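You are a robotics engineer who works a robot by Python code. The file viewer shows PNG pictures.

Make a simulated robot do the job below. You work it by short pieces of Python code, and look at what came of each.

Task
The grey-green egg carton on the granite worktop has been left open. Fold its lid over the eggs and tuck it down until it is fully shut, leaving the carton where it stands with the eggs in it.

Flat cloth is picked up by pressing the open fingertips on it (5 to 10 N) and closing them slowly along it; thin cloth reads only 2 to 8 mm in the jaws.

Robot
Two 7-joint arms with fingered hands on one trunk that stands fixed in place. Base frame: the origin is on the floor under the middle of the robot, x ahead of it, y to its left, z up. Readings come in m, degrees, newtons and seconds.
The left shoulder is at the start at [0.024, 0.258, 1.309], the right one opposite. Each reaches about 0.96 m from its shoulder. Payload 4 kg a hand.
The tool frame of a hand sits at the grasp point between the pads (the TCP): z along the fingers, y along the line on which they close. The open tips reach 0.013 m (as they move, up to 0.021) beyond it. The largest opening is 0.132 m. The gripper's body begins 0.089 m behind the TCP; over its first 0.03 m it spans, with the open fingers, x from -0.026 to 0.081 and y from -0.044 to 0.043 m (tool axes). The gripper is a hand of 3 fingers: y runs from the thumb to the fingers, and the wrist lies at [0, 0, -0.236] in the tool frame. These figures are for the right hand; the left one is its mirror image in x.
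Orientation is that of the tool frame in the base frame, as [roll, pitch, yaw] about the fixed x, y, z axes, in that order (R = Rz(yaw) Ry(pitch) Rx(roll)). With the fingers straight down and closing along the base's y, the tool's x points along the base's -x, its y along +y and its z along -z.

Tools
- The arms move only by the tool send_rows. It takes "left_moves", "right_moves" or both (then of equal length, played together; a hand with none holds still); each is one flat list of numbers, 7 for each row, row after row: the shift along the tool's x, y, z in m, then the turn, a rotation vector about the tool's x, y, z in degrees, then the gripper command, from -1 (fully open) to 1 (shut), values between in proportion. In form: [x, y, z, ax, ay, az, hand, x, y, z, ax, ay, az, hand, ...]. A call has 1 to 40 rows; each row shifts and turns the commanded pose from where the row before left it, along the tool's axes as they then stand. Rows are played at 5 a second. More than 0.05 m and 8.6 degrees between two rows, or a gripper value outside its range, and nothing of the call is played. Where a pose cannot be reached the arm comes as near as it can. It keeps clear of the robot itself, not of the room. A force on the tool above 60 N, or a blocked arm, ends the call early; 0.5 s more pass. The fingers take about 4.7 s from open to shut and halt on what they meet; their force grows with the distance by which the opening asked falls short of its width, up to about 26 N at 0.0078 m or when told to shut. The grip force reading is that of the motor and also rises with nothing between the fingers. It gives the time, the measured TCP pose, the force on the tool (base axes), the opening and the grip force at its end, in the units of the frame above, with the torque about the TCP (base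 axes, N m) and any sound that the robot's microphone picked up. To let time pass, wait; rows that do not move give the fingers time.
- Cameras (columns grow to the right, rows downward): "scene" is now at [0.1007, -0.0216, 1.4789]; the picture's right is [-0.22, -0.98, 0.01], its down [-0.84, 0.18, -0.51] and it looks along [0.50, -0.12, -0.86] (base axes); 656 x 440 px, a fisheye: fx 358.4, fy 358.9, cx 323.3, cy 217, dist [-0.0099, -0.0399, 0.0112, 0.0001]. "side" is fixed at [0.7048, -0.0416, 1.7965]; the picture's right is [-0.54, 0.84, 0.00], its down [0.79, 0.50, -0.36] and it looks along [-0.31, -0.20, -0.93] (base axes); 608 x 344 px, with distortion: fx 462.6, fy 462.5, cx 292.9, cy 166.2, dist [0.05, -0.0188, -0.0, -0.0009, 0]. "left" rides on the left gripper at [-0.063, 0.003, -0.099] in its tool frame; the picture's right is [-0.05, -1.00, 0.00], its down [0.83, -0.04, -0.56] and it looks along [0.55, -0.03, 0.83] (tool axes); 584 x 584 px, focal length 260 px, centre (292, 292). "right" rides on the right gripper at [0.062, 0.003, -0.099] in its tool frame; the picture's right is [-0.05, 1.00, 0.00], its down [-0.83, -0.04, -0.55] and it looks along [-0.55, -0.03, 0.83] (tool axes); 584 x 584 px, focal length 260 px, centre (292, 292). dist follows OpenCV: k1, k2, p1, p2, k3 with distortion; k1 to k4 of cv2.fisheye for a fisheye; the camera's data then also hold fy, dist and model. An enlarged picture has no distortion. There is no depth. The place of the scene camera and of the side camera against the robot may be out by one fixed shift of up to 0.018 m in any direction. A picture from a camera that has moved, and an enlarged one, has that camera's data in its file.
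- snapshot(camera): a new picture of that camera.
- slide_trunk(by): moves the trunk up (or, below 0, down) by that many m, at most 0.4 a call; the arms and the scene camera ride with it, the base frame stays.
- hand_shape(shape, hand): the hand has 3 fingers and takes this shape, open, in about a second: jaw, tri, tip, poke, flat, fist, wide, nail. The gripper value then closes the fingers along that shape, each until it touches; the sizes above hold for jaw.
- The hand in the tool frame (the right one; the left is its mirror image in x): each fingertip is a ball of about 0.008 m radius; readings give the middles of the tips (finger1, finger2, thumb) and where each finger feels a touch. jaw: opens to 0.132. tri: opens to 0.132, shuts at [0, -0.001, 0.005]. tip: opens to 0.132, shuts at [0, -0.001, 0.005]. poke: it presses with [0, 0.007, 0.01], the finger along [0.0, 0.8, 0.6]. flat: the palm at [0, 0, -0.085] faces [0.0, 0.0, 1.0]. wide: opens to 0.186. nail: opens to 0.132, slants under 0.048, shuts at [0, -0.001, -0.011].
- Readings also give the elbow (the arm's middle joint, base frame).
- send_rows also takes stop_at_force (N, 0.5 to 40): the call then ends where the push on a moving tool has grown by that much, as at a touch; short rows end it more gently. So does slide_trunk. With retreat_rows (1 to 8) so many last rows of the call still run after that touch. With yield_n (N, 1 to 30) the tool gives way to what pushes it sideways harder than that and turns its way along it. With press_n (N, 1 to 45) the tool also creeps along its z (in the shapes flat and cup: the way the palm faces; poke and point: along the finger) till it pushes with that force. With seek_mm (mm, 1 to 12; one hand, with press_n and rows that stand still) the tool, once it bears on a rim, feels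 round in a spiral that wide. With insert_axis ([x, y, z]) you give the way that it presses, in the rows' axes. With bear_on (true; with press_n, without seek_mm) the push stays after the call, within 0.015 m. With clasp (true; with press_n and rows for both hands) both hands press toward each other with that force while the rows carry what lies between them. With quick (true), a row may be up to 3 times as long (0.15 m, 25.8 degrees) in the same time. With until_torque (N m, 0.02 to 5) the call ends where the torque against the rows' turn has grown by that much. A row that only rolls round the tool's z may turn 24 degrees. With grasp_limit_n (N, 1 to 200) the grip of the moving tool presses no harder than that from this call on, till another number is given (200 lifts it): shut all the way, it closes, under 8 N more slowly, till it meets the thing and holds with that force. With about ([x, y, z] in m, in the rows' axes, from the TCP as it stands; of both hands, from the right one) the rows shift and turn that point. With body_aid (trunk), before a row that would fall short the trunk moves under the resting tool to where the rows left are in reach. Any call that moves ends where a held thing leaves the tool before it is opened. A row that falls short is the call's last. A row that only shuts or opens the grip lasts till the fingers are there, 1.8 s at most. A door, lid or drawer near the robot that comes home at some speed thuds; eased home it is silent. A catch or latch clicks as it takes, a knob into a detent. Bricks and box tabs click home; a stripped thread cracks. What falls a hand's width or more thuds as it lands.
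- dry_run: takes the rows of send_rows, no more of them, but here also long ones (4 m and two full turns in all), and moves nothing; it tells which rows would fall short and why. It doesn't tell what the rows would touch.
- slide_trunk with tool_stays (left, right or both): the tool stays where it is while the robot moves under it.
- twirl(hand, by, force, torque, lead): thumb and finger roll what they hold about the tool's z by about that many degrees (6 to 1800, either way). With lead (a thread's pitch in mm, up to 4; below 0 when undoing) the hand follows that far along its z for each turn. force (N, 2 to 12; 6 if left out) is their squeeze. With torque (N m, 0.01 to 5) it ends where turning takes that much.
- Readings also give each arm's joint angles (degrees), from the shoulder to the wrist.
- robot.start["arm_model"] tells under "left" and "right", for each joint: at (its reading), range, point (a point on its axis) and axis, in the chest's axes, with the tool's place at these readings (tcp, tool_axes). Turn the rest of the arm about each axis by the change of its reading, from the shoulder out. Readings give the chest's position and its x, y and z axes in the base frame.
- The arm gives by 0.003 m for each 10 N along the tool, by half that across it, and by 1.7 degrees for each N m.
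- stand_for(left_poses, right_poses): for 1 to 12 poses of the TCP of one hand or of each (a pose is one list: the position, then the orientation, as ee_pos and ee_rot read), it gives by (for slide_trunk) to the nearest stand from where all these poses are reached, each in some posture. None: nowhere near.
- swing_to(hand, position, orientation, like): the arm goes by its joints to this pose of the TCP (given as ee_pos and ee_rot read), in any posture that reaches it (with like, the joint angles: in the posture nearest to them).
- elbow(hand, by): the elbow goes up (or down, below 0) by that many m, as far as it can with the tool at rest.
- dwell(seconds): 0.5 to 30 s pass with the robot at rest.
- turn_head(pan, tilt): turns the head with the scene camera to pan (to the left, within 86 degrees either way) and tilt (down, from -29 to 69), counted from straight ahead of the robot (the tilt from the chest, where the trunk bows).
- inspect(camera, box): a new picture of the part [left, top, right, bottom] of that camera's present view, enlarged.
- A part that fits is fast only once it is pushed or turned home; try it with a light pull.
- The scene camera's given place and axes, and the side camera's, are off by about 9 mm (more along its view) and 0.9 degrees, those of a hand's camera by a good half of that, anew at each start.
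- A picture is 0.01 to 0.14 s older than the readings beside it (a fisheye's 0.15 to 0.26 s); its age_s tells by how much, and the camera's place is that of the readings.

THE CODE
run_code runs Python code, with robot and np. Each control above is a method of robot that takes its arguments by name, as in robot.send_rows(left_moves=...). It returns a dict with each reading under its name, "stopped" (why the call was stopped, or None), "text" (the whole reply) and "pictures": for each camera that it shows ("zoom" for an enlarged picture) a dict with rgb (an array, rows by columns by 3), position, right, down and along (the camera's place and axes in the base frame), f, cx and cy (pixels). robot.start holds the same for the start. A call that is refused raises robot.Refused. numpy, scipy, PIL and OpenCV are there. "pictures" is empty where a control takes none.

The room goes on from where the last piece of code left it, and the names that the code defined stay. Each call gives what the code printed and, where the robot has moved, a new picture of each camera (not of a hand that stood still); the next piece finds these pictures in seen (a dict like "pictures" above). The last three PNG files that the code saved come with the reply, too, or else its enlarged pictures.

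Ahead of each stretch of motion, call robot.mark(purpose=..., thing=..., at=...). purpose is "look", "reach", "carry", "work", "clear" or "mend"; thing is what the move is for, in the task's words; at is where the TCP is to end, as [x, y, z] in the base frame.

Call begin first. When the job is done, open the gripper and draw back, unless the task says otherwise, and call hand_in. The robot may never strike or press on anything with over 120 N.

Request:
begin()

```text
The code runs in /workdir/runs/start0.
t: 0.0
left_ee_pos: [0.4143, -0.011, 1.279]
left_ee_rot: [179.9, -0.1, -179.9]
left_wrist_force: [-0.9, -0.5, 0.4]
left_moment: [0.02, -0.03, 0.0]
left_gripper_width: 0.1317
left_finger_force: 0.0
left_shape: jaw
left_fingertips: [[-0.0123, 0.0741, 0.0047], [0.0115, 0.074, 0.005], [0.0006, -0.0754, 0.0041]]
left_joint angles: [115.9, 20.6, -88.2, 89.2, -68.0, 99.9, -19.0]
left_elbow: [0.3267, 0.3482, 1.4419]
right_ee_pos: [0.4459, -0.4436, 1.2292]
right_ee_rot: [180.0, 0.0, -179.9]
right_wrist_force: [0.1, 0.5, -0.6]
right_moment: [0.02, -0.01, 0.03]
right_gripper_width: 0.1318
right_finger_force: 0.1
right_shape: jaw
right_fingertips: [[0.0119, 0.0747, 0.0052], [-0.0122, 0.0742, 0.0048], [-0.0002, -0.0754, 0.0043]]
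right_joint angles: [-8.2, 117.6, 13.5, 96.4, -63.0, 88.4, 101.9]
right_elbow: [0.0837, -0.5554, 1.4661]
trunk travel left (down, up): [-0.336, 0.125]
chest position: [-0.0131, -0.0025, 1.3105]
chest axes: [[0.999, 0.0005, -0.0449], [-0.0004, 1.0, 0.0017], [0.0449, -0.0017, 0.999]]
head pan, tilt: [-12.7, 56.7]
at 0 s; pictures: scene, right, left, side
```

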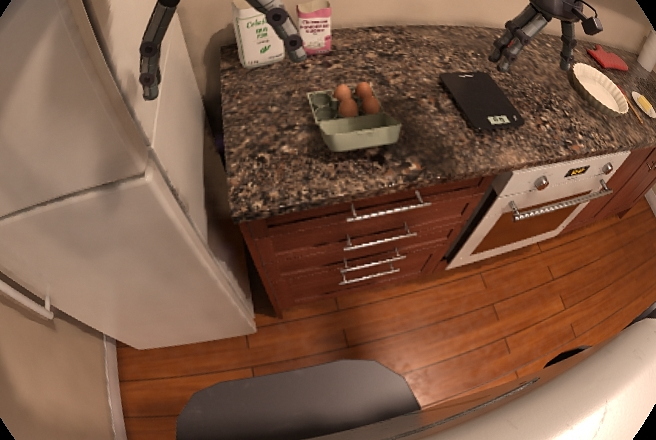

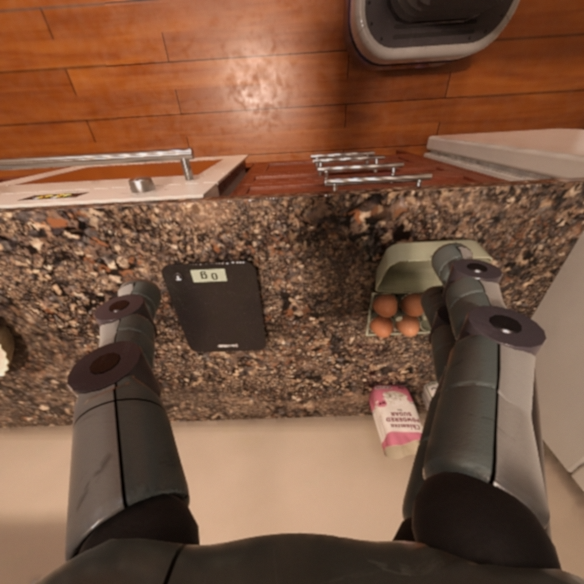

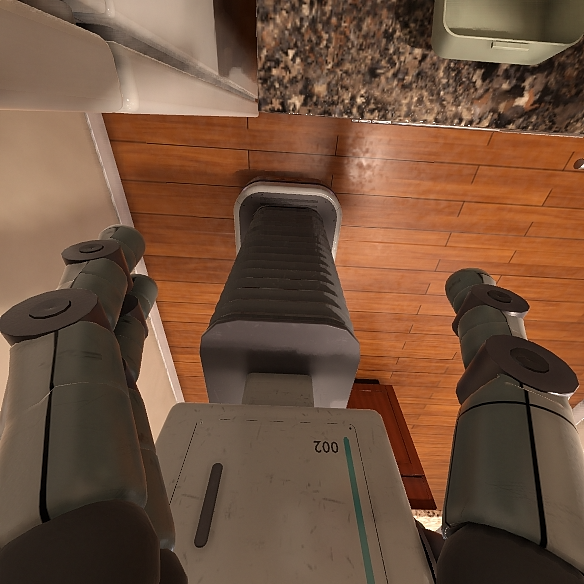

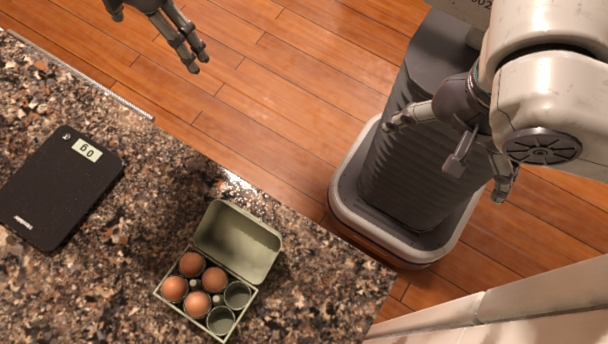

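```python
from PIL import Image
import cv2
print(robot.start.keys())
for k,v in robot.start['pictures'].items():
    print(k,{a:b for a,b in v.items() if a!='rgb'})
z1=robot.inspect(camera='side',box=[140,185,300,344])
z2=robot.inspect(camera='scene',box=[290,65,420,170])
z3=robot.inspect(camera='right',box=[350,220,510,360])
for z in (z1,z2,z3):
    print(z['text']); print({a:(b if a!='rgb' else b.shape) for a,b in z['pictures']['zoom'].items()})
print(robot.start['arm_model'])
```

```text
dict_keys(['stopped', 'text', 't', 'left_ee_pos', 'left_ee_rot', 'left_wrist_force', 'left_moment', 'left_gripper_width', 'left_finger_force', 'left_shape', 'left_fingertips', 'left_joint angles', 'left_elbow', 'right_ee_pos', 'right_ee_rot', 'right_wrist_force', 'right_moment', 'right_gripper_width', 'right_finger_force', 'right_shape', 'right_fingertips', 'right_joint angles', 'right_elbow', 'trunk travel left (down, up)', 'chest position', 'chest axes', 'head pan, tilt', 'pictures', 'arm_model'])
scene {'position': array([ 0.1007, -0.0216,  1.4789]), 'right': array([-0.2186, -0.9758,  0.0082]), 'down': array([-0.8391,  0.1837, -0.512 ]), 'along': array([ 0.4981, -0.1188, -0.8589]), 'f': 358.4, 'cx': 323.3, 'cy': 217.0, 'fy': 358.9, 'dist': array([-0.0099, -0.0399,  0.0112,  0.0001]), 'model': 'fisheye', 'age_s': 0.21}
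right {'position': array([ 0.3821, -0.4425,  1.327 ]), 'right': array([ 5.190e-02,  9.987e-01, -6.000e-04]), 'down': array([ 0.8306, -0.0428,  0.5554]), 'along': array([ 0.5546, -0.0293, -0.8316]), 'f': 259.5, 'cx': 292.0, 'cy': 292.0, 'age_s': 0.102}
left {'position': array([ 0.4775, -0.0071,  1.3776]), 'right': array([ 0.053 , -0.9986, -0.0012]), 'down': array([-0.8304, -0.0447,  0.5552]), 'along': array([-0.5545, -0.0284, -0.8316]), 'f': 259.5, 'cx': 292.0, 'cy': 292.0, 'age_s': 0.101}
side {'position': array([ 0.7048, -0.0416,  1.7965]), 'right': array([-0.5383,  0.8427,  0.    ]), 'down': array([ 0.7854,  0.5017, -0.3625]), 'along': array([-0.3055, -0.1951, -0.932 ]), 'f': 462.6, 'cx': 292.9, 'cy': 166.2, 'fy': 462.5, 'dist': array([ 0.05  , -0.0188, -0.    , -0.0009,  0.    ]), 'model': 'radial', 'age_s': 0.107}
2.19 times; it has an f, cx and cy of its own
{'position': array([ 0.7048, -0.0416,  1.7965]), 'right': array([-0.5383,  0.8427,  0.    ]), 'down': array([ 0.7854,  0.5017, -0.3625]), 'along': array([-0.3055, -0.1951, -0.932 ]), 'f': 1011.8, 'cx': 462.4, 'cy': -40.9, 'age_s': 0.107, 'rgb': (346, 608, 3)}
4.62 times; it has an f, cx and cy of its own
{'position': array([ 0.1007, -0.0216,  1.4789]), 'right': array([-0.2186, -0.9758,  0.0082]), 'down': array([-0.8391,  0.1837, -0.512 ]), 'along': array([ 0.4981, -0.1188, -0.8589]), 'f': 1655.4, 'cx': 164.8, 'cy': 823.0, 'age_s': 0.21, 'rgb': (656, 656, 3)}
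3.65 times; it has an f, cx and cy of its own
{'position': array([ 0.3821, -0.4425,  1.327 ]), 'right': array([ 5.190e-02,  9.987e-01, -6.000e-04]), 'down': array([ 0.8306, -0.0428,  0.5554]), 'along': array([ 0.5546, -0.0293, -0.8316]), 'f': 947.2, 'cx': -211.7, 'cy': 299.3, 'age_s': 0.102, 'rgb': (584, 584, 3)}
{'left': {'at': [115.86, 20.56, -88.22, 89.21, -68.03, 99.89, -19.03], 'range': [[-66.0, 170.0], [-23.0, 147.0], [-147.0, 147.0], [2.0, 144.0], [-164.0, 164.0], [-115.0, 115.0], [-172.0, 172.0]], 'point': [[0.0363, 0.1868, 0.0005], [0.0363, 0.2604, 0.0003], [0.122, 0.2962, 0.0421], [0.3316, 0.3504, 0.1454], [0.3953, 0.2509, 0.1808], [0.4131, -0.006, 0.2258], [0.4157, -0.0061, 0.1709]], 'axis': [[-0.0001, -1.0, 0.0017], [-0.4387, 0.0015, 0.8986], [-0.8415, -0.3517, -0.4102], [0.4482, -0.0306, -0.8934], [-0.3133, 0.9307, -0.189], [0.9441, 0.3267, 0.0438], [-0.0472, 0.0025, 0.9989]], 'slides': [False, False, False, False, False, False, False], 'tcp': [0.4243, -0.0066, -0.0103], 'tool_axes': [[-0.9989, -0.0006, -0.0472], [-0.0005, 1.0, -0.0025], [0.0472, -0.0025, -0.9989]]}, 'right': {'at': [-8.2, 117.57, 13.53, 96.41, -63.0, 88.4, 101.93], 'range': [[-66.0, 170.0], [-23.0, 147.0], [-147.0, 147.0], [2.0, 144.0], [-164.0, 164.0], [-115.0, 115.0], [-172.0, 172.0]], 'point': [[0.0363, -0.1824, 0.0011], [0.0362, -0.256, 0.0012], [0.0428, -0.3462, 0.0481], [0.0895, -0.5534, 0.1596], [0.2115, -0.5561, 0.1763], [0.4458, -0.4401, 0.18], [0.4484, -0.4402, 0.125]], 'axis': [[-0.0001, -1.0, 0.0017], [-0.9902, 0.0003, 0.1398], [0.0646, -0.8856, 0.4598], [-0.1112, 0.4515, 0.8853], [0.9783, 0.2065, 0.0175], [-0.2063, 0.9784, -0.0121], [0.047, -0.0025, -0.9989]], 'slides': [False, False, False, False, False, False, False], 'tcp': [0.4569, -0.4407, -0.0561], 'tool_axes': [[-0.9989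, 0.0001, -0.047], [0.0002, 1.0, -0.0025], [0.047, -0.0025, -0.9989]]}}
at 0 s; pictures: 002_zoom.png, 003_zoom.png, 004_zoom.png
```

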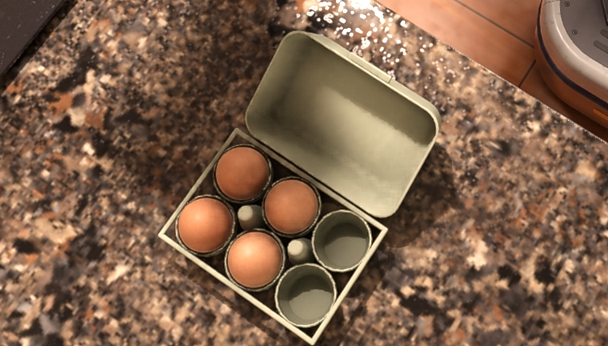

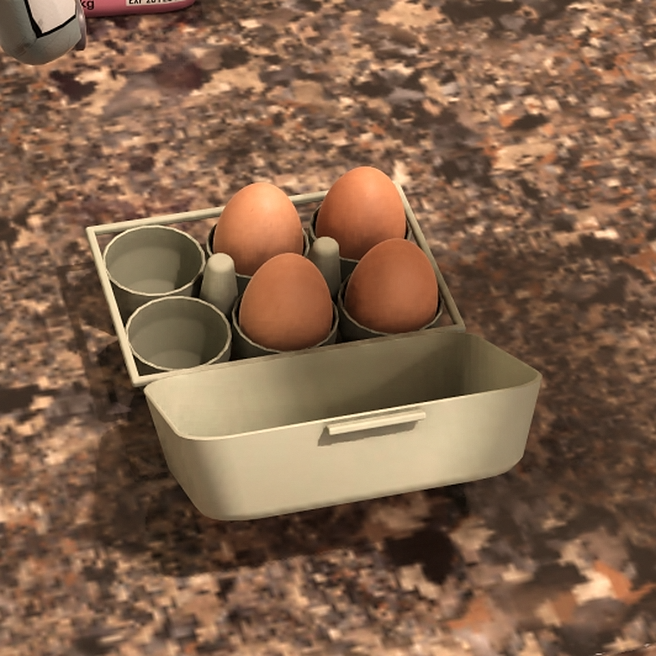

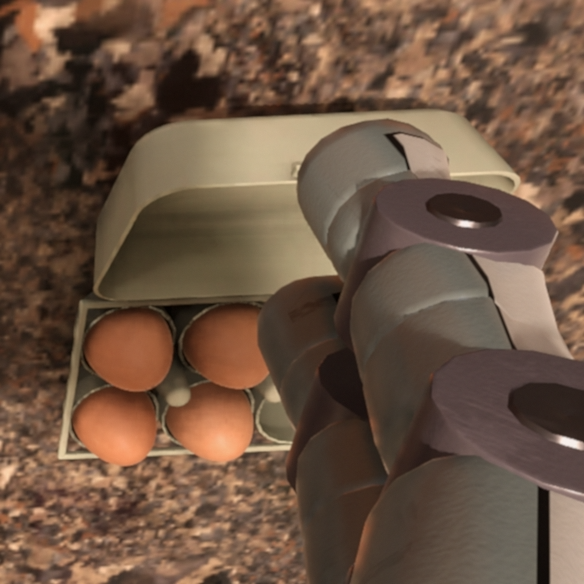

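```python
def ray(p,uv):
    d=p['along']+p['right']*(uv[0]-p['cx'])/p['f']+p['down']*(uv[1]-p['cy'])/p['f']
    return np.array(p['position']),d/np.linalg.norm(d)
def tri(*obs):
    A=np.zeros((3,3));b=np.zeros(3);rs=[]
    for p,uv in obs:
        o,d=ray(p,uv);M=np.eye(3)-np.outer(d,d);A+=M;b+=M@o;rs.append((o,M))
    x=np.linalg.solve(A,b)
    return x.round(4),[round(float(np.linalg.norm(M@(x-o))),4) for o,M in rs]
def onz(p,uv,z):
    o,d=ray(p,uv);return o+d*(z-o[2])/d[2]
def proj(p,X):
    v=np.array(X)-p['position'];z=v@p['along']
    return np.stack([p['cx']+p['f']*(v@p['right'])/z,p['cy']+p['f']*(v@p['down'])/z],-1)
S=z1['pictures']['zoom'];C=z2['pictures']['zoom'];R_=z3['pictures']['zoom']
print('A',tri((S,(237,129)),(C,(464,328)),(R_,(82,301))))
print('A2',tri((S,(237,129)),(C,(464,328))))
print('B',tri((S,(386,229)),(C,(136,383))))
print('C',tri((S,(313,343)),(C,(89,229))))
print('D',tri((S,(160,235)),(C,(399,184)),(R_,(60,457))))
print('tabR',tri((S,(357,55)),(C,(425,413))))
print('tabL',tri((S,(392,78)),(C,(329,430))))
z4=robot.inspect(camera='left',box=[420,0,584,110])
z5=robot.inspect(camera='side',box=[185,190,295,290])
z6=robot.inspect(camera='side',box=[145,240,265,344])
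```

```text
A (array([ 0.6603, -0.3029,  0.9219]), [0.0032, 0.0047, 0.003])
A2 (array([ 0.6583, -0.3001,  0.9257]), [0.0033, 0.0033])
B (array([ 0.6583, -0.1426,  0.9231]), [0.0051, 0.0051])
C (array([ 0.7638, -0.1416,  0.9256]), [0.0052, 0.0052])
D (array([ 0.7667, -0.3028,  0.9229]), [0.0034, 0.005, 0.0037])
tabR (array([ 0.5575, -0.2388,  0.9819]), [0.0011, 0.0011])
tabL (array([ 0.5583, -0.2009,  0.9803]), [0.0037, 0.0037])
at 0 s; pictures: 005_zoom.png, 006_zoom.png, 007_zoom.png
```

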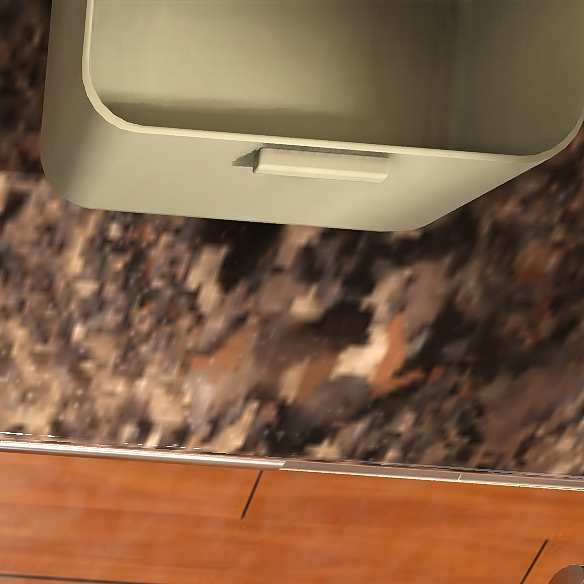

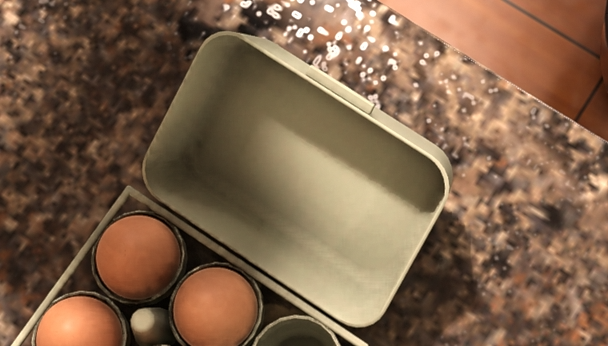

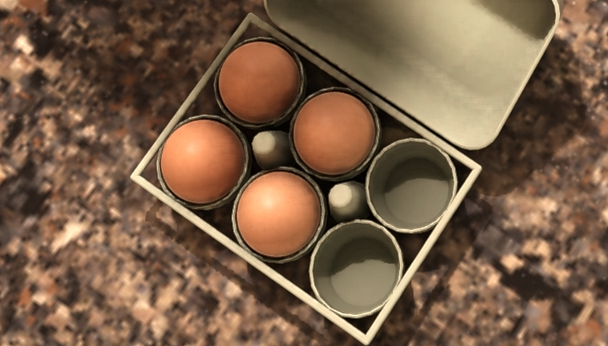

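```python
from scipy.spatial.transform import Rotation as Rot
st=robot.start
def pose(r,h): return np.array(r[h+'_ee_pos']),Rot.from_euler('xyz',r[h+'_ee_rot'],degrees=True).as_matrix()
def projfull(p,X):
    v=np.array(X)-p['position'];z=v@p['along'];x=v@p['right']/z;y=v@p['down']/z
    m=p.get('model')
    if m=='fisheye':
        r=np.sqrt(x*x+y*y)+1e-12;t=np.arctan(r);k=p['dist']
        td=t*(1+k[0]*t**2+k[1]*t**4+k[2]*t**6+k[3]*t**8);x=x*td/r;y=y*td/r
    elif m=='radial':
        k=p['dist'];r2=x*x+y*y;s=1+k[0]*r2+k[1]*r2**2+k[4]*r2**3
        x,y=x*s+2*k[2]*x*y+k[3]*(r2+2*x*x),y*s+k[2]*(r2+2*y*y)+2*k[3]*x*y
    return np.stack([p['cx']+p['f']*x,p['cy']+p.get('fy',p['f'])*y],-1)
P0=st['pictures']
def rect(p,z,xr=(0.42,1.12),yr=(-0.75,0.1),res=0.0015):
    xs=np.arange(xr[1],xr[0],-res);ys=np.arange(yr[1],yr[0],-res)
    X,Y=np.meshgrid(xs,ys,indexing='ij');G=np.stack([X,Y,np.full_like(X,z)],-1)
    uv=projfull(p,G).astype(np.float32)
    return cv2.remap(p['rgb'],uv[...,0]-.5,uv[...,1]-.5,cv2.INTER_CUBIC),G
ims={k:rect(P0[k],0.89)[0] for k in P0}
Image.fromarray(np.vstack([np.hstack([ims['scene'],ims['side']]),np.hstack([ims['right'],ims['left']])])).save('rect.png')
tips={}
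for h in ('left','right'):
    p,R=pose(st,h);tips[h]=np.array(st[h+'_fingertips'])@R.T+p
zs={}
zs['side_r']=robot.inspect(camera='side',box=[90,0,230,85])['pictures']['zoom']
zs['side_l']=robot.inspect(camera='side',box=[370,90,540,215])['pictures']['zoom']
zs['scene_r']=robot.inspect(camera='scene',box=[475,0,605,90])['pictures']['zoom']
zs['scene_l']=robot.inspect(camera='scene',box=[125,0,325,110])['pictures']['zoom']
out=[]
for k,p in zs.items():
    im=p['rgb'].copy()
    T=tips['left' if k.endswith('l') else 'right']
    for t,uv in zip(T,proj(p,T)):
        rr=0.008*p['f']/((t-p['position'])@p['along'])
        cv2.circle(im,tuple(int(round(a)) for a in uv),int(round(rr)),(0,255,0),1)
    print(k,proj(p,T).round(1).tolist(),im.shape)
    out.append(im)
Image.fromarray(np.vstack(out[:2])).resize((1216,2*(out[0].shape[0]+out[1].shape[0]))).save('a.png');Image.fromarray(np.hstack(out[2:])).save('b.png')
```

```text
side_r [[479.7, 203.0], [438.2, 249.7], [136.2, 43.1]] (346, 608, 3)
side_l [[412.4, 264.4], [434.0, 220.9], [119.7, 74.7]] (346, 608, 3)
scene_r [[109.3, 490.6], [88.3, 465.1], [328.6, 445.2]] (656, 656, 3)
scene_l [[239.6, 412.2], [239.2, 452.4], [633.6, 381.9]] (656, 656, 3)
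at 0 s; pictures: rect.png, a.png, b.png
```

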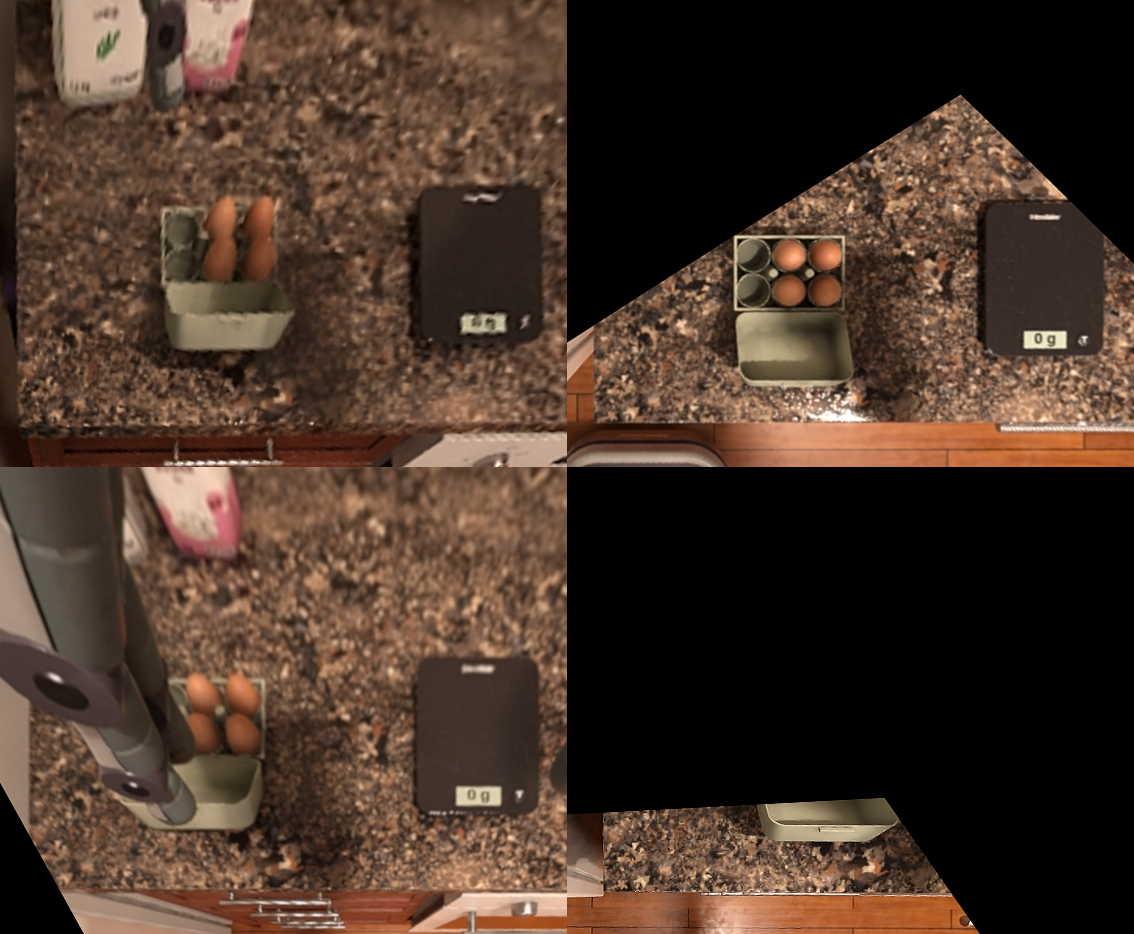

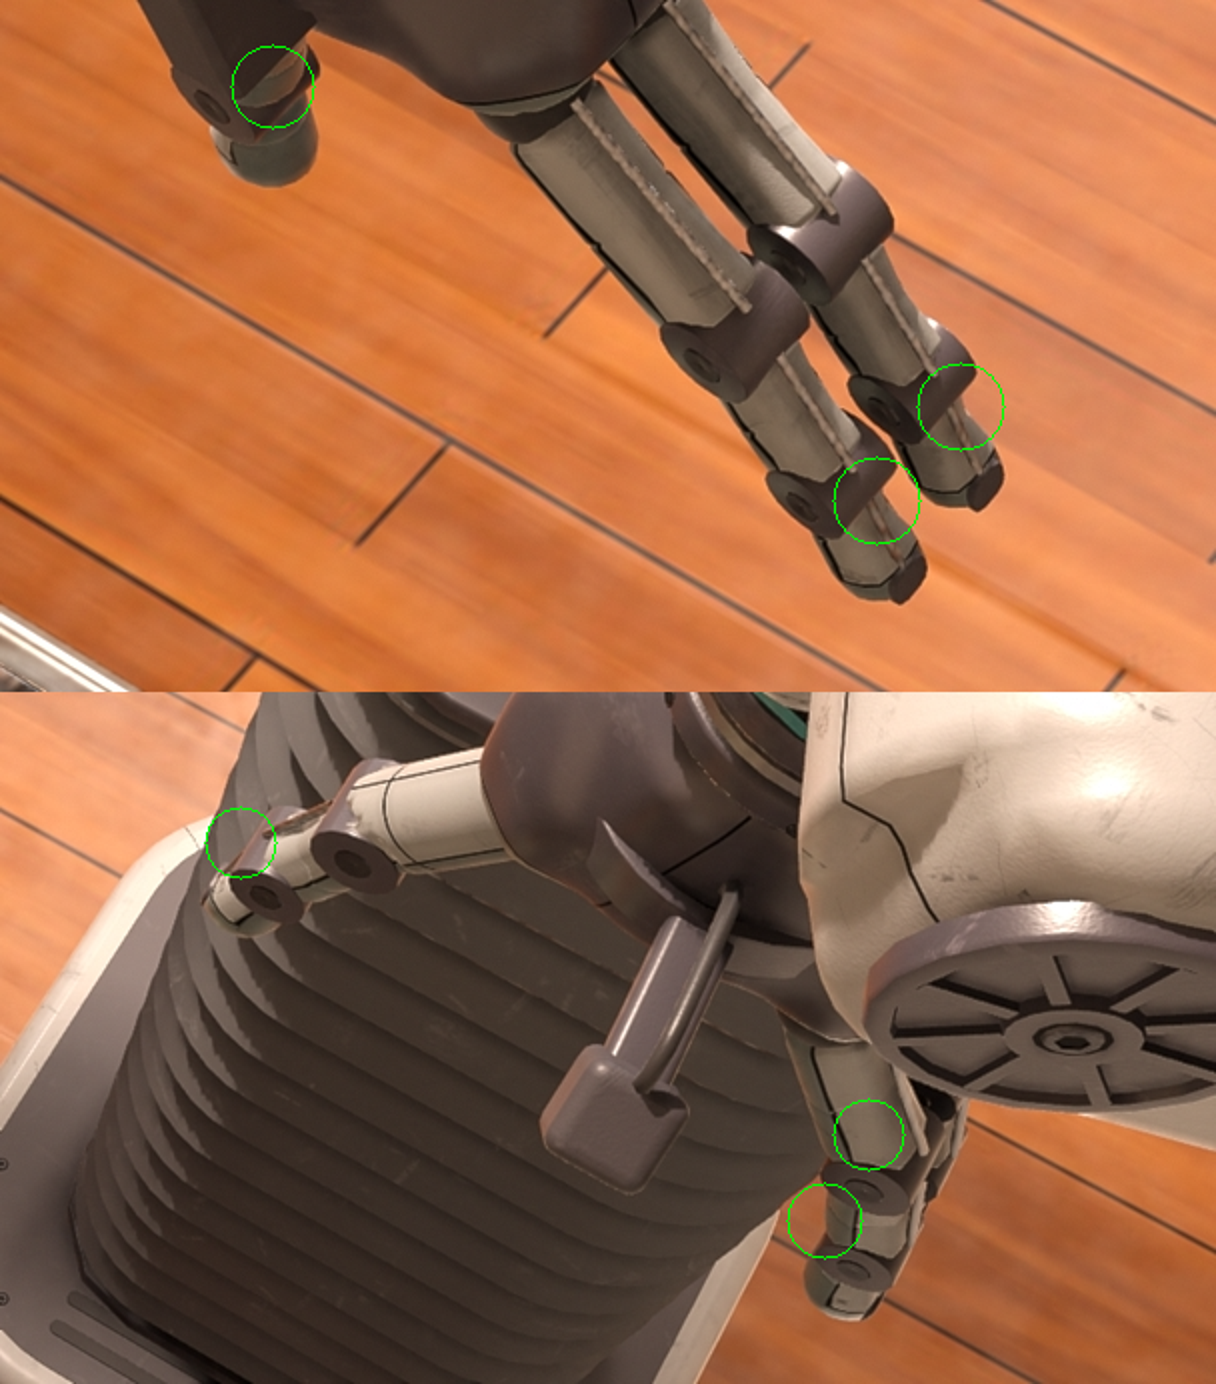

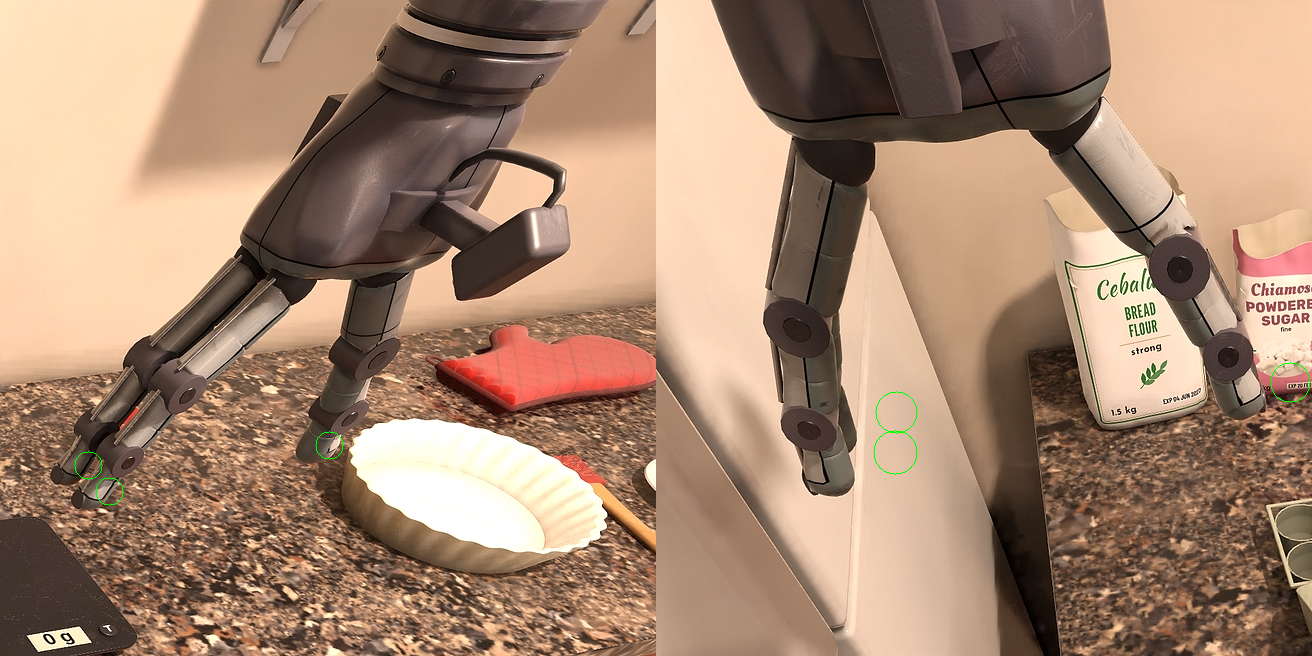

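```python
from scipy.optimize import least_squares
def z2full(k,pz,uv):
    o,d=ray(pz,uv);return projfull(P0[k],o+d)
known=[]
for key,cam,h,obs in [('side_r','side','right',{0:(480.5,235),1:(441,280),2:(137.5,72.5)}),('side_l','side','left',{0:(421,296.5),2:(120,105.5)}),('scene_r','scene','right',{0:(85,497),1:(64,473),2:(309,450)}),('scene_l','scene','left',{1:(171,475),0:(181,436),2:(587,400)})]:
    for i,uv in obs.items(): known.append((cam,tips[h][i],z2full(cam,zs[key],uv)))
G=rect(P0['side'],0.89)[1]
gr={k:cv2.GaussianBlur(cv2.cvtColor(v,cv2.COLOR_RGB2GRAY).astype(np.float32),(0,0),1.0) for k,v in ims.items()}
M=[]
for a,b in [('side','scene'),('side','right'),('side','left'),('scene','right')]:
    n=0;w=13;s=22
    for i in range(w+s,G.shape[0]-w-s,14):
        for j in range(w+s,G.shape[1]-w-s,14):
            x,y,_=G[i,j]
            if x<0.505 or x>0.93 or y>0.03: continue
            if 0.52<x<0.85 and -0.36<y<-0.11: continue
            if 0.56<x<0.87 and y<-0.49: continue
            T=gr[a][i-w:i+w+1,j-w:j+w+1]
            if T.min()<3 or T.std()<8: continue
            r=cv2.matchTemplate(gr[b][i-w-s:i+w+s+1,j-w-s:j+w+s+1],T,cv2.TM_CCOEFF_NORMED)
            _,mx,_,(u,v)=cv2.minMaxLoc(r)
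            if mx>0.8:
                M.append((a,projfull(P0[a],G[i,j]),b,projfull(P0[b],G[i+v-s,j+u-s]),G[i,j],G[i+v-s,j+u-s]));n+=1
    print(a,b,n)
cams=['scene','side','right','left']
def adj(p,x):
    q=dict(p);Rm=Rot.from_rotvec(x[3:]).as_matrix()
    q['position']=p['position']+x[:3]
    for k in ('right','down','along'): q[k]=Rm@p[k]
    return q
L=z4['pictures']['zoom'];S5=z5['pictures']['zoom'];S6=z6['pictures']['zoom']
feat={'A':[('side',S6,(251,14)),('scene',C,(464,328)),('right',R_,(82,301))],
'B':[('side',S6,(479,168)),('scene',C,(136,383))],
'C':[('side',S6,(367,343)),('scene',C,(89,229))],
'D':[('side',S6,(133,178)),('right',R_,(60,457))],
'tabR':[('side',S5,(312,66)),('scene',C,(425,413)),('left',L,(388,176))],
'tabL':[('side',S5,(375,106)),('scene',C,(329,430)),('left',L,(254,167))]}
def res(x):
    X={k:x[6*i:6*i+6] for i,k in enumerate(cams)};zt=x[24];r=[]
    Q={k:adj(P0[k],X[k]) for k in cams};RM={k:Rot.from_rotvec(X[k][3:]).as_matrix() for k in cams}
    for k in cams:
        s=(0.01,0.012) if k in('scene','side') else (0.003,0.006)
        r+=list(X[k][:3]/s[0])+list(X[k][3:]/s[1])
    for c,T,uv in known: r+=list((projfull(Q[c],T)-uv)/0.8)
    for a,ua,b,ub,Ga,Gb in M:
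        da=RM[a]@(Ga-P0[a]['position']);db=RM[b]@(Gb-P0[b]['position'])
        pa=Q[a]['position']+da*(zt-Q[a]['position'][2])/da[2];pb=Q[b]['position']+db*(zt-Q[b]['position'][2])/db[2]
        r+=list((pa-pb)[:2]/0.0015)
    for n,o in feat.items():
        A=np.zeros((3,3));b=np.zeros(3);rs=[]
        for c,p,uv in o:
            oo,d=ray(adj(p,X[c]),uv);Mm=np.eye(3)-np.outer(d,d);A+=Mm;b+=Mm@oo;rs.append((oo,Mm))
        xx=np.linalg.solve(A,b)
        for oo,Mm in rs: r+=list(Mm@(xx-oo)/0.001)
    return np.array(r)
x0=np.zeros(25);x0[24]=0.89
sol=least_squares(res,x0,loss='soft_l1',x_scale=0.01)
X={k:sol.x[6*i:6*i+6] for i,k in enumerate(cams)}
for k in cams: print(k,X[k][:3].round(4),np.degrees(X[k][3:]).round(2))
print('top',sol.x[24],np.median(abs(sol.fun)),sol.fun[24:46].round(1))
for n,o in feat.items(): print(n,tri(*[(adj(p,X[c]),uv) for c,p,uv in o]))
```

```text
side scene 192
side right 176
side left 52
scene right 247
scene [ 0.01   -0.0214 -0.0031] [ 0.28 -0.18 -0.22]
side [-0.0052 -0.0088 -0.0029] [0.03 0.67 0.11]
right [-0.0057  0.0025  0.0076] [ 0.38 -0.02  0.32]
left [-0.0041  0.0386 -0.0105] [-4.13  0.12 -0.32]
top 0.9151876066699846 0.2583579962791571 [ 0.2  0.5 -0.6  1.1 -0.7  0.3 -0.1  0.2  2.5 -1.   0.9  1.2  0.7  0.2
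  1.1  0.6  1.   0.3 -1.6 -0.6 -1.6 -0.2]
A (array([ 0.6439, -0.3051,  0.9471]), [0.0003, 0.0004, 0.0005])
B (array([ 0.6444, -0.153 ,  0.9458]), [0.0001, 0.0001])
C (array([ 0.7473, -0.1524,  0.9467]), [0.0005, 0.0005])
D (array([ 0.7478, -0.304 ,  0.9471]), [0.0, 0.0])
tabR (array([ 0.5472, -0.2486,  1.0031]), [0.0011, 0.0009, 0.0016])
tabL (array([ 0.5475, -0.2091,  1.0006]), [0.0002, 0.0007, 0.0007])
at 0 s; pictures: none, as the robot has not moved
```

```python
def res2(x):
    r=res(x);q=r.copy();q[24:]=np.sign(r[24:])*np.sqrt(2*(np.sqrt(1+r[24:]**2)-1));q[46:46+2*len(M)]*=0.5;return q
sol=least_squares(res2,x0,x_scale=0.01)
X={k:sol.x[6*i:6*i+6] for i,k in enumerate(cams)}
for k in cams: print(k,X[k][:3].round(4),np.degrees(X[k][3:]).round(2))
r=res(sol.x)
print('top',sol.x[24],r[24:46].round(1))
cov=np.linalg.inv(sol.jac.T@sol.jac);print('sd top',np.sqrt(cov[24,24]))
rm=r[46:46+2*len(M)].reshape(-1,2)*1.5
for a,b in [('side','scene'),('side','right'),('side','left'),('scene','right')]:
    idx=[i for i,m in enumerate(M) if m[0]==a and m[2]==b]
    print(a,b,np.median(abs(rm[idx]),0).round(2))
    if b=='left':
        for i in idx[::3]: print(M[i][4][:2].round(3),rm[i].round(1))
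for n,o in feat.items(): print(n,tri(*[(adj(p,X[c]),uv) for c,p,uv in o]))
out=[]
for h in ('left','right'):
    p=P0[h];im=p['rgb'].copy()
    for t,uv in zip(tips[h],proj(p,tips[h])):
        rr=0.008*p['f']/((t-p['position'])@p['along'])
        cv2.circle(im,tuple(int(round(a)) for a in uv),int(round(rr)),(0,255,0),1)
    out.append(im)
Image.fromarray(np.hstack(out)).save('a.png')
```

```text
scene [ 0.0098 -0.0206 -0.0031] [ 0.27 -0.18 -0.32]
side [-0.0068 -0.0085 -0.0016] [-0.01  0.42  0.06]
right [-0.0053  0.0009  0.0069] [ 0.37 -0.03  0.22]
left [-0.0031  0.0072 -0.0001] [-0.2   0.24  0.06]
top 0.9127222699520412 [ 0.5  0.4 -0.3  1.  -0.4  0.3  0.  -0.4  2.6 -1.4  0.6  0.9  0.4 -0.1
  0.8  0.2  1.3  0.2 -1.3 -0.6 -1.4 -0.4]
sd top 0.0014355092896610705
side scene [0.34 0.37]
side right [0.41 0.3 ]
side left [1.2  1.29]
[ 0.647 -0.1  ] [ 9.8 11.3]
[ 0.626 -0.016] [ -3.3 -42.7]
[ 0.626 -0.079] [ -7.7 -22.6]
[ 0.626 -0.415] [-18.1 -34.7]
[ 0.605 -0.058] [-26.7 -29.4]
[0.584 0.026] [-0.1  1.1]
[ 0.584 -0.037] [-0.2  1.1]
[ 0.584 -0.1  ] [-0.2  1.3]
[0.563 0.026] [-0.6  1.1]
[ 0.563 -0.037] [-0.7  1.2]
[ 0.563 -0.1  ] [0.7 1.3]
[ 0.563 -0.478] [-18. -53.]
[ 0.542 -0.016] [0.3 0.2]
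[ 0.542 -0.079] [0.3 0.3]
[ 0.542 -0.436] [-20.    0.9]
[0.521 0.005] [-0.2  0.6]
[ 0.521 -0.058] [1.2 0.7]
[ 0.521 -0.373] [2.5 4.9]
scene right [0.4  0.39]
A (array([ 0.6455, -0.3064,  0.9449]), [0.0003, 0.0004, 0.0004])
B (array([ 0.6462, -0.1537,  0.9438]), [0.0001, 0.0001])
C (array([ 0.7494, -0.1532,  0.9447]), [0.0005, 0.0005])
D (array([ 0.7499, -0.3056,  0.9449]), [0.0001, 0.0001])
tabR (array([ 0.5483, -0.2495,  1.0013]), [0.0012, 0.0008, 0.0017])
tabL (array([ 0.5484, -0.2102,  1.    ]), [0.0006, 0.0002, 0.0007])
at 0 s; pictures: a.png
```

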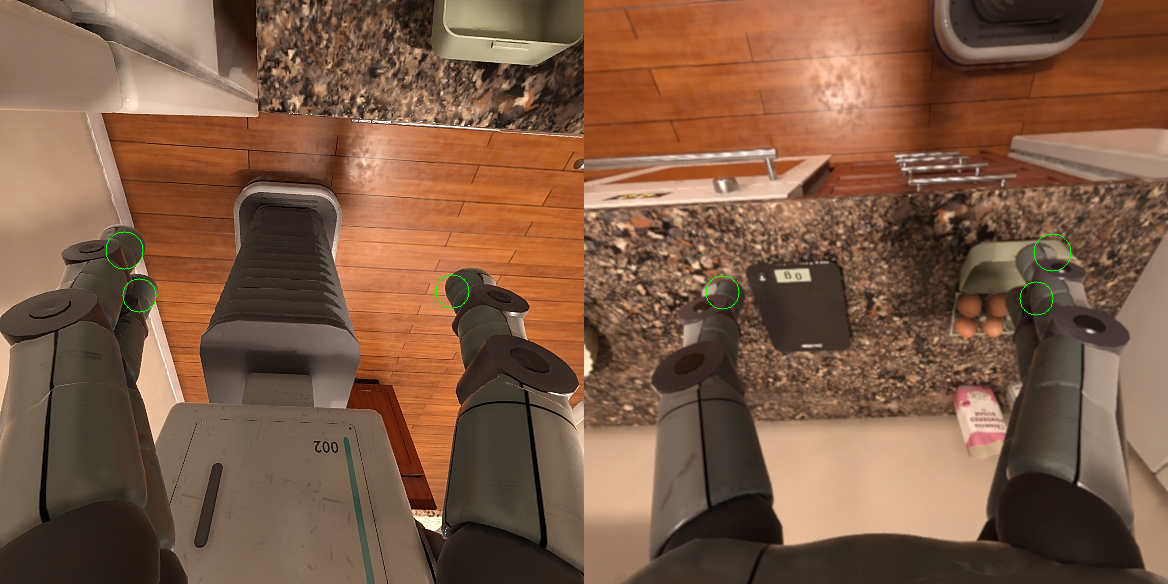

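```python
Ca,La,Ra,S5a=adj(C,X['scene']),adj(L,X['left']),adj(R_,X['right']),adj(S5,X['side'])
def tri2(*obs):
    A=np.zeros((2,2));b=np.zeros(2);rs=[]
    for p,uv in obs:
        o,d=ray(p,uv);o=o[[0,2]];d=d[[0,2]];d/=np.linalg.norm(d);Mm=np.eye(2)-np.outer(d,d);A+=Mm;b+=Mm@o;rs.append((o,Mm))
    x=np.linalg.solve(A,b);return x.round(4),[round(float(np.linalg.norm(Mm@(x-o))),4) for o,Mm in rs]
print('free rim',tri2((Ca,(370,407)),(La,(320,143)),(Ra,(250,183)),(S5a,(335,97))))
print('top corner',tri2((Ca,(370,497)),(La,(260,224)),(Ra,(250,117))))
print('hinge rim',tri2((Ca,(300,351)),(Ra,(200,298)),(S5a,(245,263))))
sc=adj(zs['scene_l'],X['scene'])
print('sugar foot',onz(sc,(1290-656,397),0.913),'flour',onz(sc,(1200-656,415),0.913))
print('edge',onz(La,(300,458),0.913))
print('egg top',tri((adj(S6,X['side']),(259,80)),(Ca,(396,250))))
# arm model
am=st['arm_model']['right'];cp=np.array(st['chest position']);cA=np.array(st['chest axes']).T
def fk(q,am=am):
    Rm=np.eye(3);t=np.zeros(3);pts=[]
    for i in range(7):
        a=np.array(am['axis'][i]);p=np.array(am['point'][i]);pts.append(cp+cA@(Rm@p+t))
        Ri=Rot.from_rotvec(a/np.linalg.norm(a)*np.radians(q[i]-am['at'][i])).as_matrix()
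        t=Rm@(p-Ri@p)+t;Rm=Rm@Ri
    return cp+cA@(Rm@np.array(am['tcp'])+t),cA@Rm@np.array(am['tool_axes']).T,np.array(pts)
print(fk(am['at']))
```

```text
free rim (array([0.5551, 1.    ]), [0.0009, 0.0005, 0.0008, 0.0006])
top corner (array([0.5419, 0.9639]), [0.0002, 0.0002, 0.0004])
hinge rim (array([0.6453, 0.9472]), [0.0004, 0.0005, 0.0001])
sugar foot [ 0.95123876 -0.21837864  0.913     ] flour [ 0.94170594 -0.11986606  0.913     ]
edge [ 0.47738392 -0.3233614   0.913     ]
egg top (array([ 0.6726, -0.2762,  0.9717]), [0.0029, 0.0029])
(array([ 0.44100049, -0.44287618,  1.2331921 ]), array([[-1.00001144e+00, -3.12450000e-04,  2.10339000e-03],
       [-3.19550000e-04,  1.00000435e+00, -7.78370000e-04],
       [-2.10222000e-03, -8.06480000e-04, -1.00001565e+00]]), array([[ 0.02328605, -0.18488372,  1.30965895],
       [ 0.02322008, -0.25848394,  1.30963822],
       [ 0.03195537, -0.34876037,  1.35604164],
       [ 0.0836979 , -0.55612657,  1.46498107],
       [ 0.20632681, -0.55879396,  1.47618198],
       [ 0.44051224, -0.4426831 ,  1.46955541],
       [ 0.44064018, -0.4426883 ,  1.4144935 ]]))
at 0 s; pictures: none, as the robot has not moved
```

```python
from scipy.spatial.transform import Slerp
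H=np.array([0.6455,-0.230,0.946]);TIP=np.array([0,0.0744,0.005])
def Rp(p):
    p=np.radians(p);z=np.array([np.cos(p),0,-np.sin(p)]);y=np.array([-np.sin(p),0,-np.cos(p)]);return np.column_stack([np.cross(y,z),y,z])
def lidpt(th,a,h):
    t=np.radians(th);return H+a*np.array([np.cos(t),0,np.sin(t)])+h*np.array([-np.sin(t),0,np.cos(t)])
def tp(tip,p):
    R=Rp(p);return np.array(tip)-R@TIP,R
def rows(start,poses,g=-1):
    out=[];p0,R0=start
    for p,R in poses:
        out+=list(R0.T@(p-p0))+list(Rot.from_matrix(R0.T@R).as_rotvec(degrees=True))+[g];p0,R0=p,R
    return [float(v) for v in out]
def mx(r):
    a=np.array(r).reshape(-1,7);return len(a),np.linalg.norm(a[:,:3],axis=1).max().round(4),np.linalg.norm(a[:,3:6],axis=1).max().round(2)
s0=pose(st,'right')
pre_tip=lidpt(149,0.125,0.056);pre=tp(pre_tip,20);print(pre_tip,pre[0])
N=22;sl=Slerp([0,1],Rot.from_matrix([s0[1],pre[1]]))
c1=s0[0]+np.array([0.02,0.08,-0.05]);c2=pre[0]+np.array([-0.045,-0.01,0.04])
path1=[]
for i in range(1,N+1):
    t=i/N;s=t*t*(3-2*t)
    path1.append(((1-s)**3*s0[0]+3*s*(1-s)**2*c1+3*s*s*(1-s)*c2+s**3*pre[0],sl(s).as_matrix()))
for p,R in path1[::3]: print((p+R@TIP).round(3),(p+R@[0,-.075,0]).round(3),(p+R@[0,0,-.236]).round(3))
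def pitch(th): return 20+40*(149-th)/149
arc=[tp(lidpt(th,0.08,0.047),pitch(th)) for th in np.linspace(149,0,12)]
r1=rows(s0,path1);print(mx(r1))
print(robot.dry_run(right_moves=rows(s0,path1+arc))['text'])
```

```text
[ 0.50951196 -0.23        0.96237839] [ 0.53025979 -0.23        1.03400162]
[ 0.446 -0.368  1.223] [ 0.447 -0.517  1.229] [ 0.445 -0.441  1.464]
[ 0.443 -0.349  1.203] [ 0.46  -0.496  1.221] [ 0.431 -0.404  1.449]
[ 0.44  -0.313  1.162] [ 0.482 -0.45   1.205] [ 0.4   -0.338  1.41 ]
[ 0.443 -0.273  1.103] [ 0.507 -0.385  1.179] [ 0.361 -0.269  1.342]
[ 0.456 -0.242  1.043] [ 0.528 -0.317  1.15 ] [ 0.326 -0.223  1.258]
[ 0.478 -0.228  0.996] [ 0.543 -0.265  1.125] [ 0.308 -0.211  1.182]
[ 0.5   -0.227  0.97 ] [ 0.552 -0.238  1.11 ] [ 0.306 -0.221  1.132]
[ 0.51  -0.23   0.962] [ 0.556 -0.23   1.104] [ 0.308 -0.23   1.115]
(22, np.float64(0.0239), np.float64(7.42))
right hand would fall short: row 19, 20, 23, 34 (row 19: joint 2, 5 at its end (1 is at the shoulder); short by 0.005 m and 3.0 degrees; another posture of the arm reaches the last pose; with body_aid the robot looks for a place from which the rows are in reach)
right fingertips at the last pose, as now bent (base frame): [[0.725, -0.242, 0.996], [0.725, -0.218, 0.996], [0.853, -0.231, 1.071]]
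at 0 s; pictures: scene, side
```

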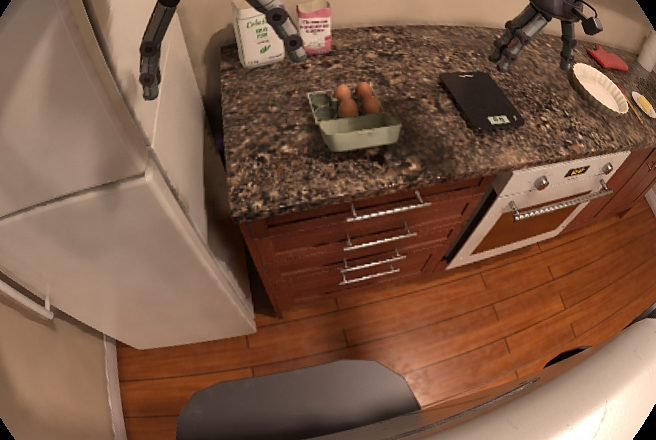

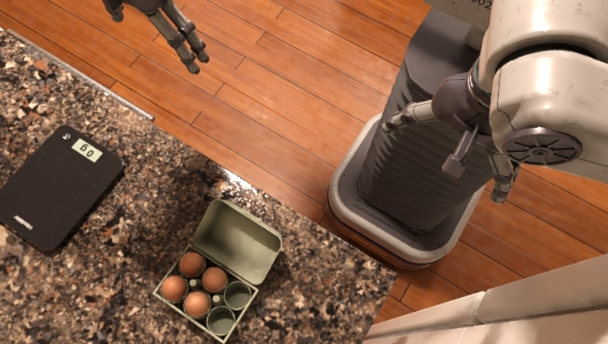

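```python
lo,hi=np.array(am['range']).T
def ik(P,q0,w=0.0003):
    def f(q):
        p,R,_=fk(q);return np.r_[(p-P[0])*10,Rot.from_matrix(R@P[1].T).as_rotvec()*2,w*(q-q0)]
    s=least_squares(f,np.clip(q0,lo+1.1,hi-1.1),bounds=(lo+1,hi-1));return s.x,np.linalg.norm(s.fun[:6])
q=np.array(am['at'])
for i,P in enumerate(path1+arc):
    q,e=ik(P,q)
    if i%3==0: print(i,q.round(0),round(e,3),fk(q)[2][3].round(2))
rng=np.random.default_rng(0)
for name,P in (('pre',pre),('end',arc[-1])):
    print(name);so=[]
    for k in range(25):
        q,e=ik(P,rng.uniform(lo,hi)*0.7)
        if e<0.01: so.append((round(fk(q)[2][3][2],3),q.round(0).tolist(),fk(q)[2][3].round(2).tolist()))
    for s in sorted(so): print(s)
```

```text
0 [-10. 118.  14.  96. -63.  87. 101.] 0.0 [ 0.09 -0.55  1.47]
3 [ -9. 119.  15. 102. -68.  82. 102.] 0.0 [ 0.09 -0.55  1.47]
6 [-11. 122.  17. 113. -78.  72. 104.] 0.0 [ 0.1  -0.54  1.48]
9 [-19. 130.  21. 124. -96.  60. 115.] 0.0 [ 0.13 -0.51  1.51]
12 [ -32.  140.   29.  131. -124.   59.  133.] 0.0 [ 0.2  -0.46  1.52]
15 [ -46.  146.   32.  134. -150.   69.  139.] 0.0 [ 0.26 -0.43  1.48]
18 [ -54.  146.   33.  132. -163.   73.  133.] 0.107 [ 0.28 -0.43  1.45]
21 [ -55.  146.   34.  131. -163.   71.  129.] 0.246 [ 0.28 -0.43  1.44]
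24 [ -51.  145.   33.  122. -161.   56.  124.] 0.0 [ 0.27 -0.44  1.46]
27 [ -47.  146.   35.  105. -129.   37.   96.] 0.0 [ 0.26 -0.43  1.48]
30 [-62. 146.  47.  79. -96.  37.  53.] 0.0 [ 0.3  -0.43  1.42]
33 [-65. 146.  41.  71. -71.  29.  29.] 0.598 [ 0.3  -0.43  1.4 ]
pre
(np.float64(0.985), [-11.0, 18.0, -22.0, 129.0, -26.0, -49.0, -142.0], [-0.02, -0.35, 0.98])
(np.float64(0.995), [-14.0, -21.0, 13.0, 130.0, -163.0, 45.0, -34.0], [-0.04, -0.14, 1.0])
(np.float64(0.996), [-14.0, -22.0, 13.0, 130.0, -163.0, 45.0, -35.0], [-0.04, -0.14, 1.0])
(np.float64(0.996), [-14.0, -22.0, 13.0, 130.0, -163.0, 45.0, -35.0], [-0.04, -0.14, 1.0])
(np.float64(0.997), [-14.0, -22.0, 13.0, 130.0, -163.0, 45.0, -35.0], [-0.04, -0.14, 1.0])
(np.float64(0.997), [-14.0, -22.0, 13.0, 130.0, -163.0, 45.0, -35.0], [-0.04, -0.14, 1.0])
(np.float64(0.997), [-14.0, -20.0, -9.0, 131.0, -15.0, -45.0, 171.0], [-0.04, -0.14, 1.0])
(np.float64(0.999), [-9.0, 26.0, -25.0, 128.0, -28.0, -50.0, -132.0], [-0.01, -0.4, 1.0])
(np.float64(1.001), [-14.0, -22.0, -9.0, 131.0, -14.0, -45.0, 169.0], [-0.04, -0.13, 1.0])
(np.float64(1.001), [-14.0, -22.0, -9.0, 131.0, -14.0, -45.0, 169.0], [-0.04, -0.13, 1.0])
(np.float64(1.001), [-14.0, -22.0, -9.0, 131.0, -14.0, -45.0, 169.0], [-0.04, -0.13, 1.0])
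(np.float64(1.001), [-14.0, -22.0, -9.0, 131.0, -14.0, -45.0, 169.0], [-0.04, -0.13, 1.0])
(np.float64(1.044), [-2.0, 42.0, -34.0, 128.0, -29.0, -55.0, -114.0], [0.03, -0.47, 1.04])
(np.float64(1.045), [-2.0, 42.0, -35.0, 128.0, -29.0, -55.0, -113.0], [0.03, -0.47, 1.05])
(np.float64(1.106), [11.0, 56.0, -50.0, 128.0, -29.0, -59.0, -97.0], [0.08, -0.53, 1.11])
(np.float64(1.136), [21.0, 61.0, -61.0, 128.0, -28.0, -61.0, -90.0], [0.1, -0.54, 1.14])
(np.float64(1.173), [37.0, 65.0, -78.0, 129.0, -28.0, -63.0, -82.0], [0.12, -0.55, 1.17])
(np.float64(1.191), [46.0, 66.0, -87.0, 129.0, -27.0, -64.0, -79.0], [0.14, -0.56, 1.19])
end
(np.float64(1.152), [59.0, -22.0, 41.0, 67.0, 146.0, 78.0, -26.0], [0.31, -0.15, 1.15])
(np.float64(1.152), [59.0, -22.0, 41.0, 67.0, 146.0, 78.0, -25.0], [0.31, -0.15, 1.15])
(np.float64(1.165), [61.0, 18.0, -27.0, 55.0, -152.0, 77.0, 11.0], [0.32, -0.35, 1.16])
(np.float64(1.172), [63.0, 19.0, -31.0, 54.0, -149.0, 76.0, 12.0], [0.32, -0.35, 1.17])
(np.float64(1.175), [63.0, 20.0, -33.0, 54.0, -147.0, 76.0, 13.0], [0.32, -0.36, 1.18])
(np.float64(1.184), [65.0, 21.0, -38.0, 54.0, -143.0, 74.0, 15.0], [0.32, -0.36, 1.18])
(np.float64(1.256), [81.0, 28.0, -75.0, 50.0, -115.0, 63.0, 23.0], [0.33, -0.39, 1.26])
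(np.float64(1.264), [83.0, 29.0, -80.0, 50.0, -112.0, 61.0, 24.0], [0.33, -0.39, 1.26])
(np.float64(1.275), [86.0, 29.0, -85.0, 50.0, -107.0, 59.0, 25.0], [0.33, -0.39, 1.27])
(np.float64(1.281), [87.0, 29.0, -89.0, 50.0, -105.0, 58.0, 25.0], [0.34, -0.39, 1.28])
(np.float64(1.296), [91.0, 28.0, -97.0, 49.0, -99.0, 55.0, 26.0], [0.34, -0.39, 1.3])
(np.float64(1.325), [98.0, 29.0, -113.0, 72.0, 76.0, -51.0, -127.0], [0.33, -0.4, 1.32])
(np.float64(1.38), [109.0, 19.0, -146.0, 51.0, -53.0, 37.0, 20.0], [0.34, -0.35, 1.38])
(np.float64(1.38), [109.0, 19.0, -146.0, 51.0, -53.0, 37.0, 20.0], [0.34, -0.35, 1.38])
(np.float64(1.404), [114.0, -22.0, 146.0, 72.0, 76.0, 32.0, -47.0], [0.33, -0.15, 1.4])
at 0 s; pictures: none, as the robot has not moved
```

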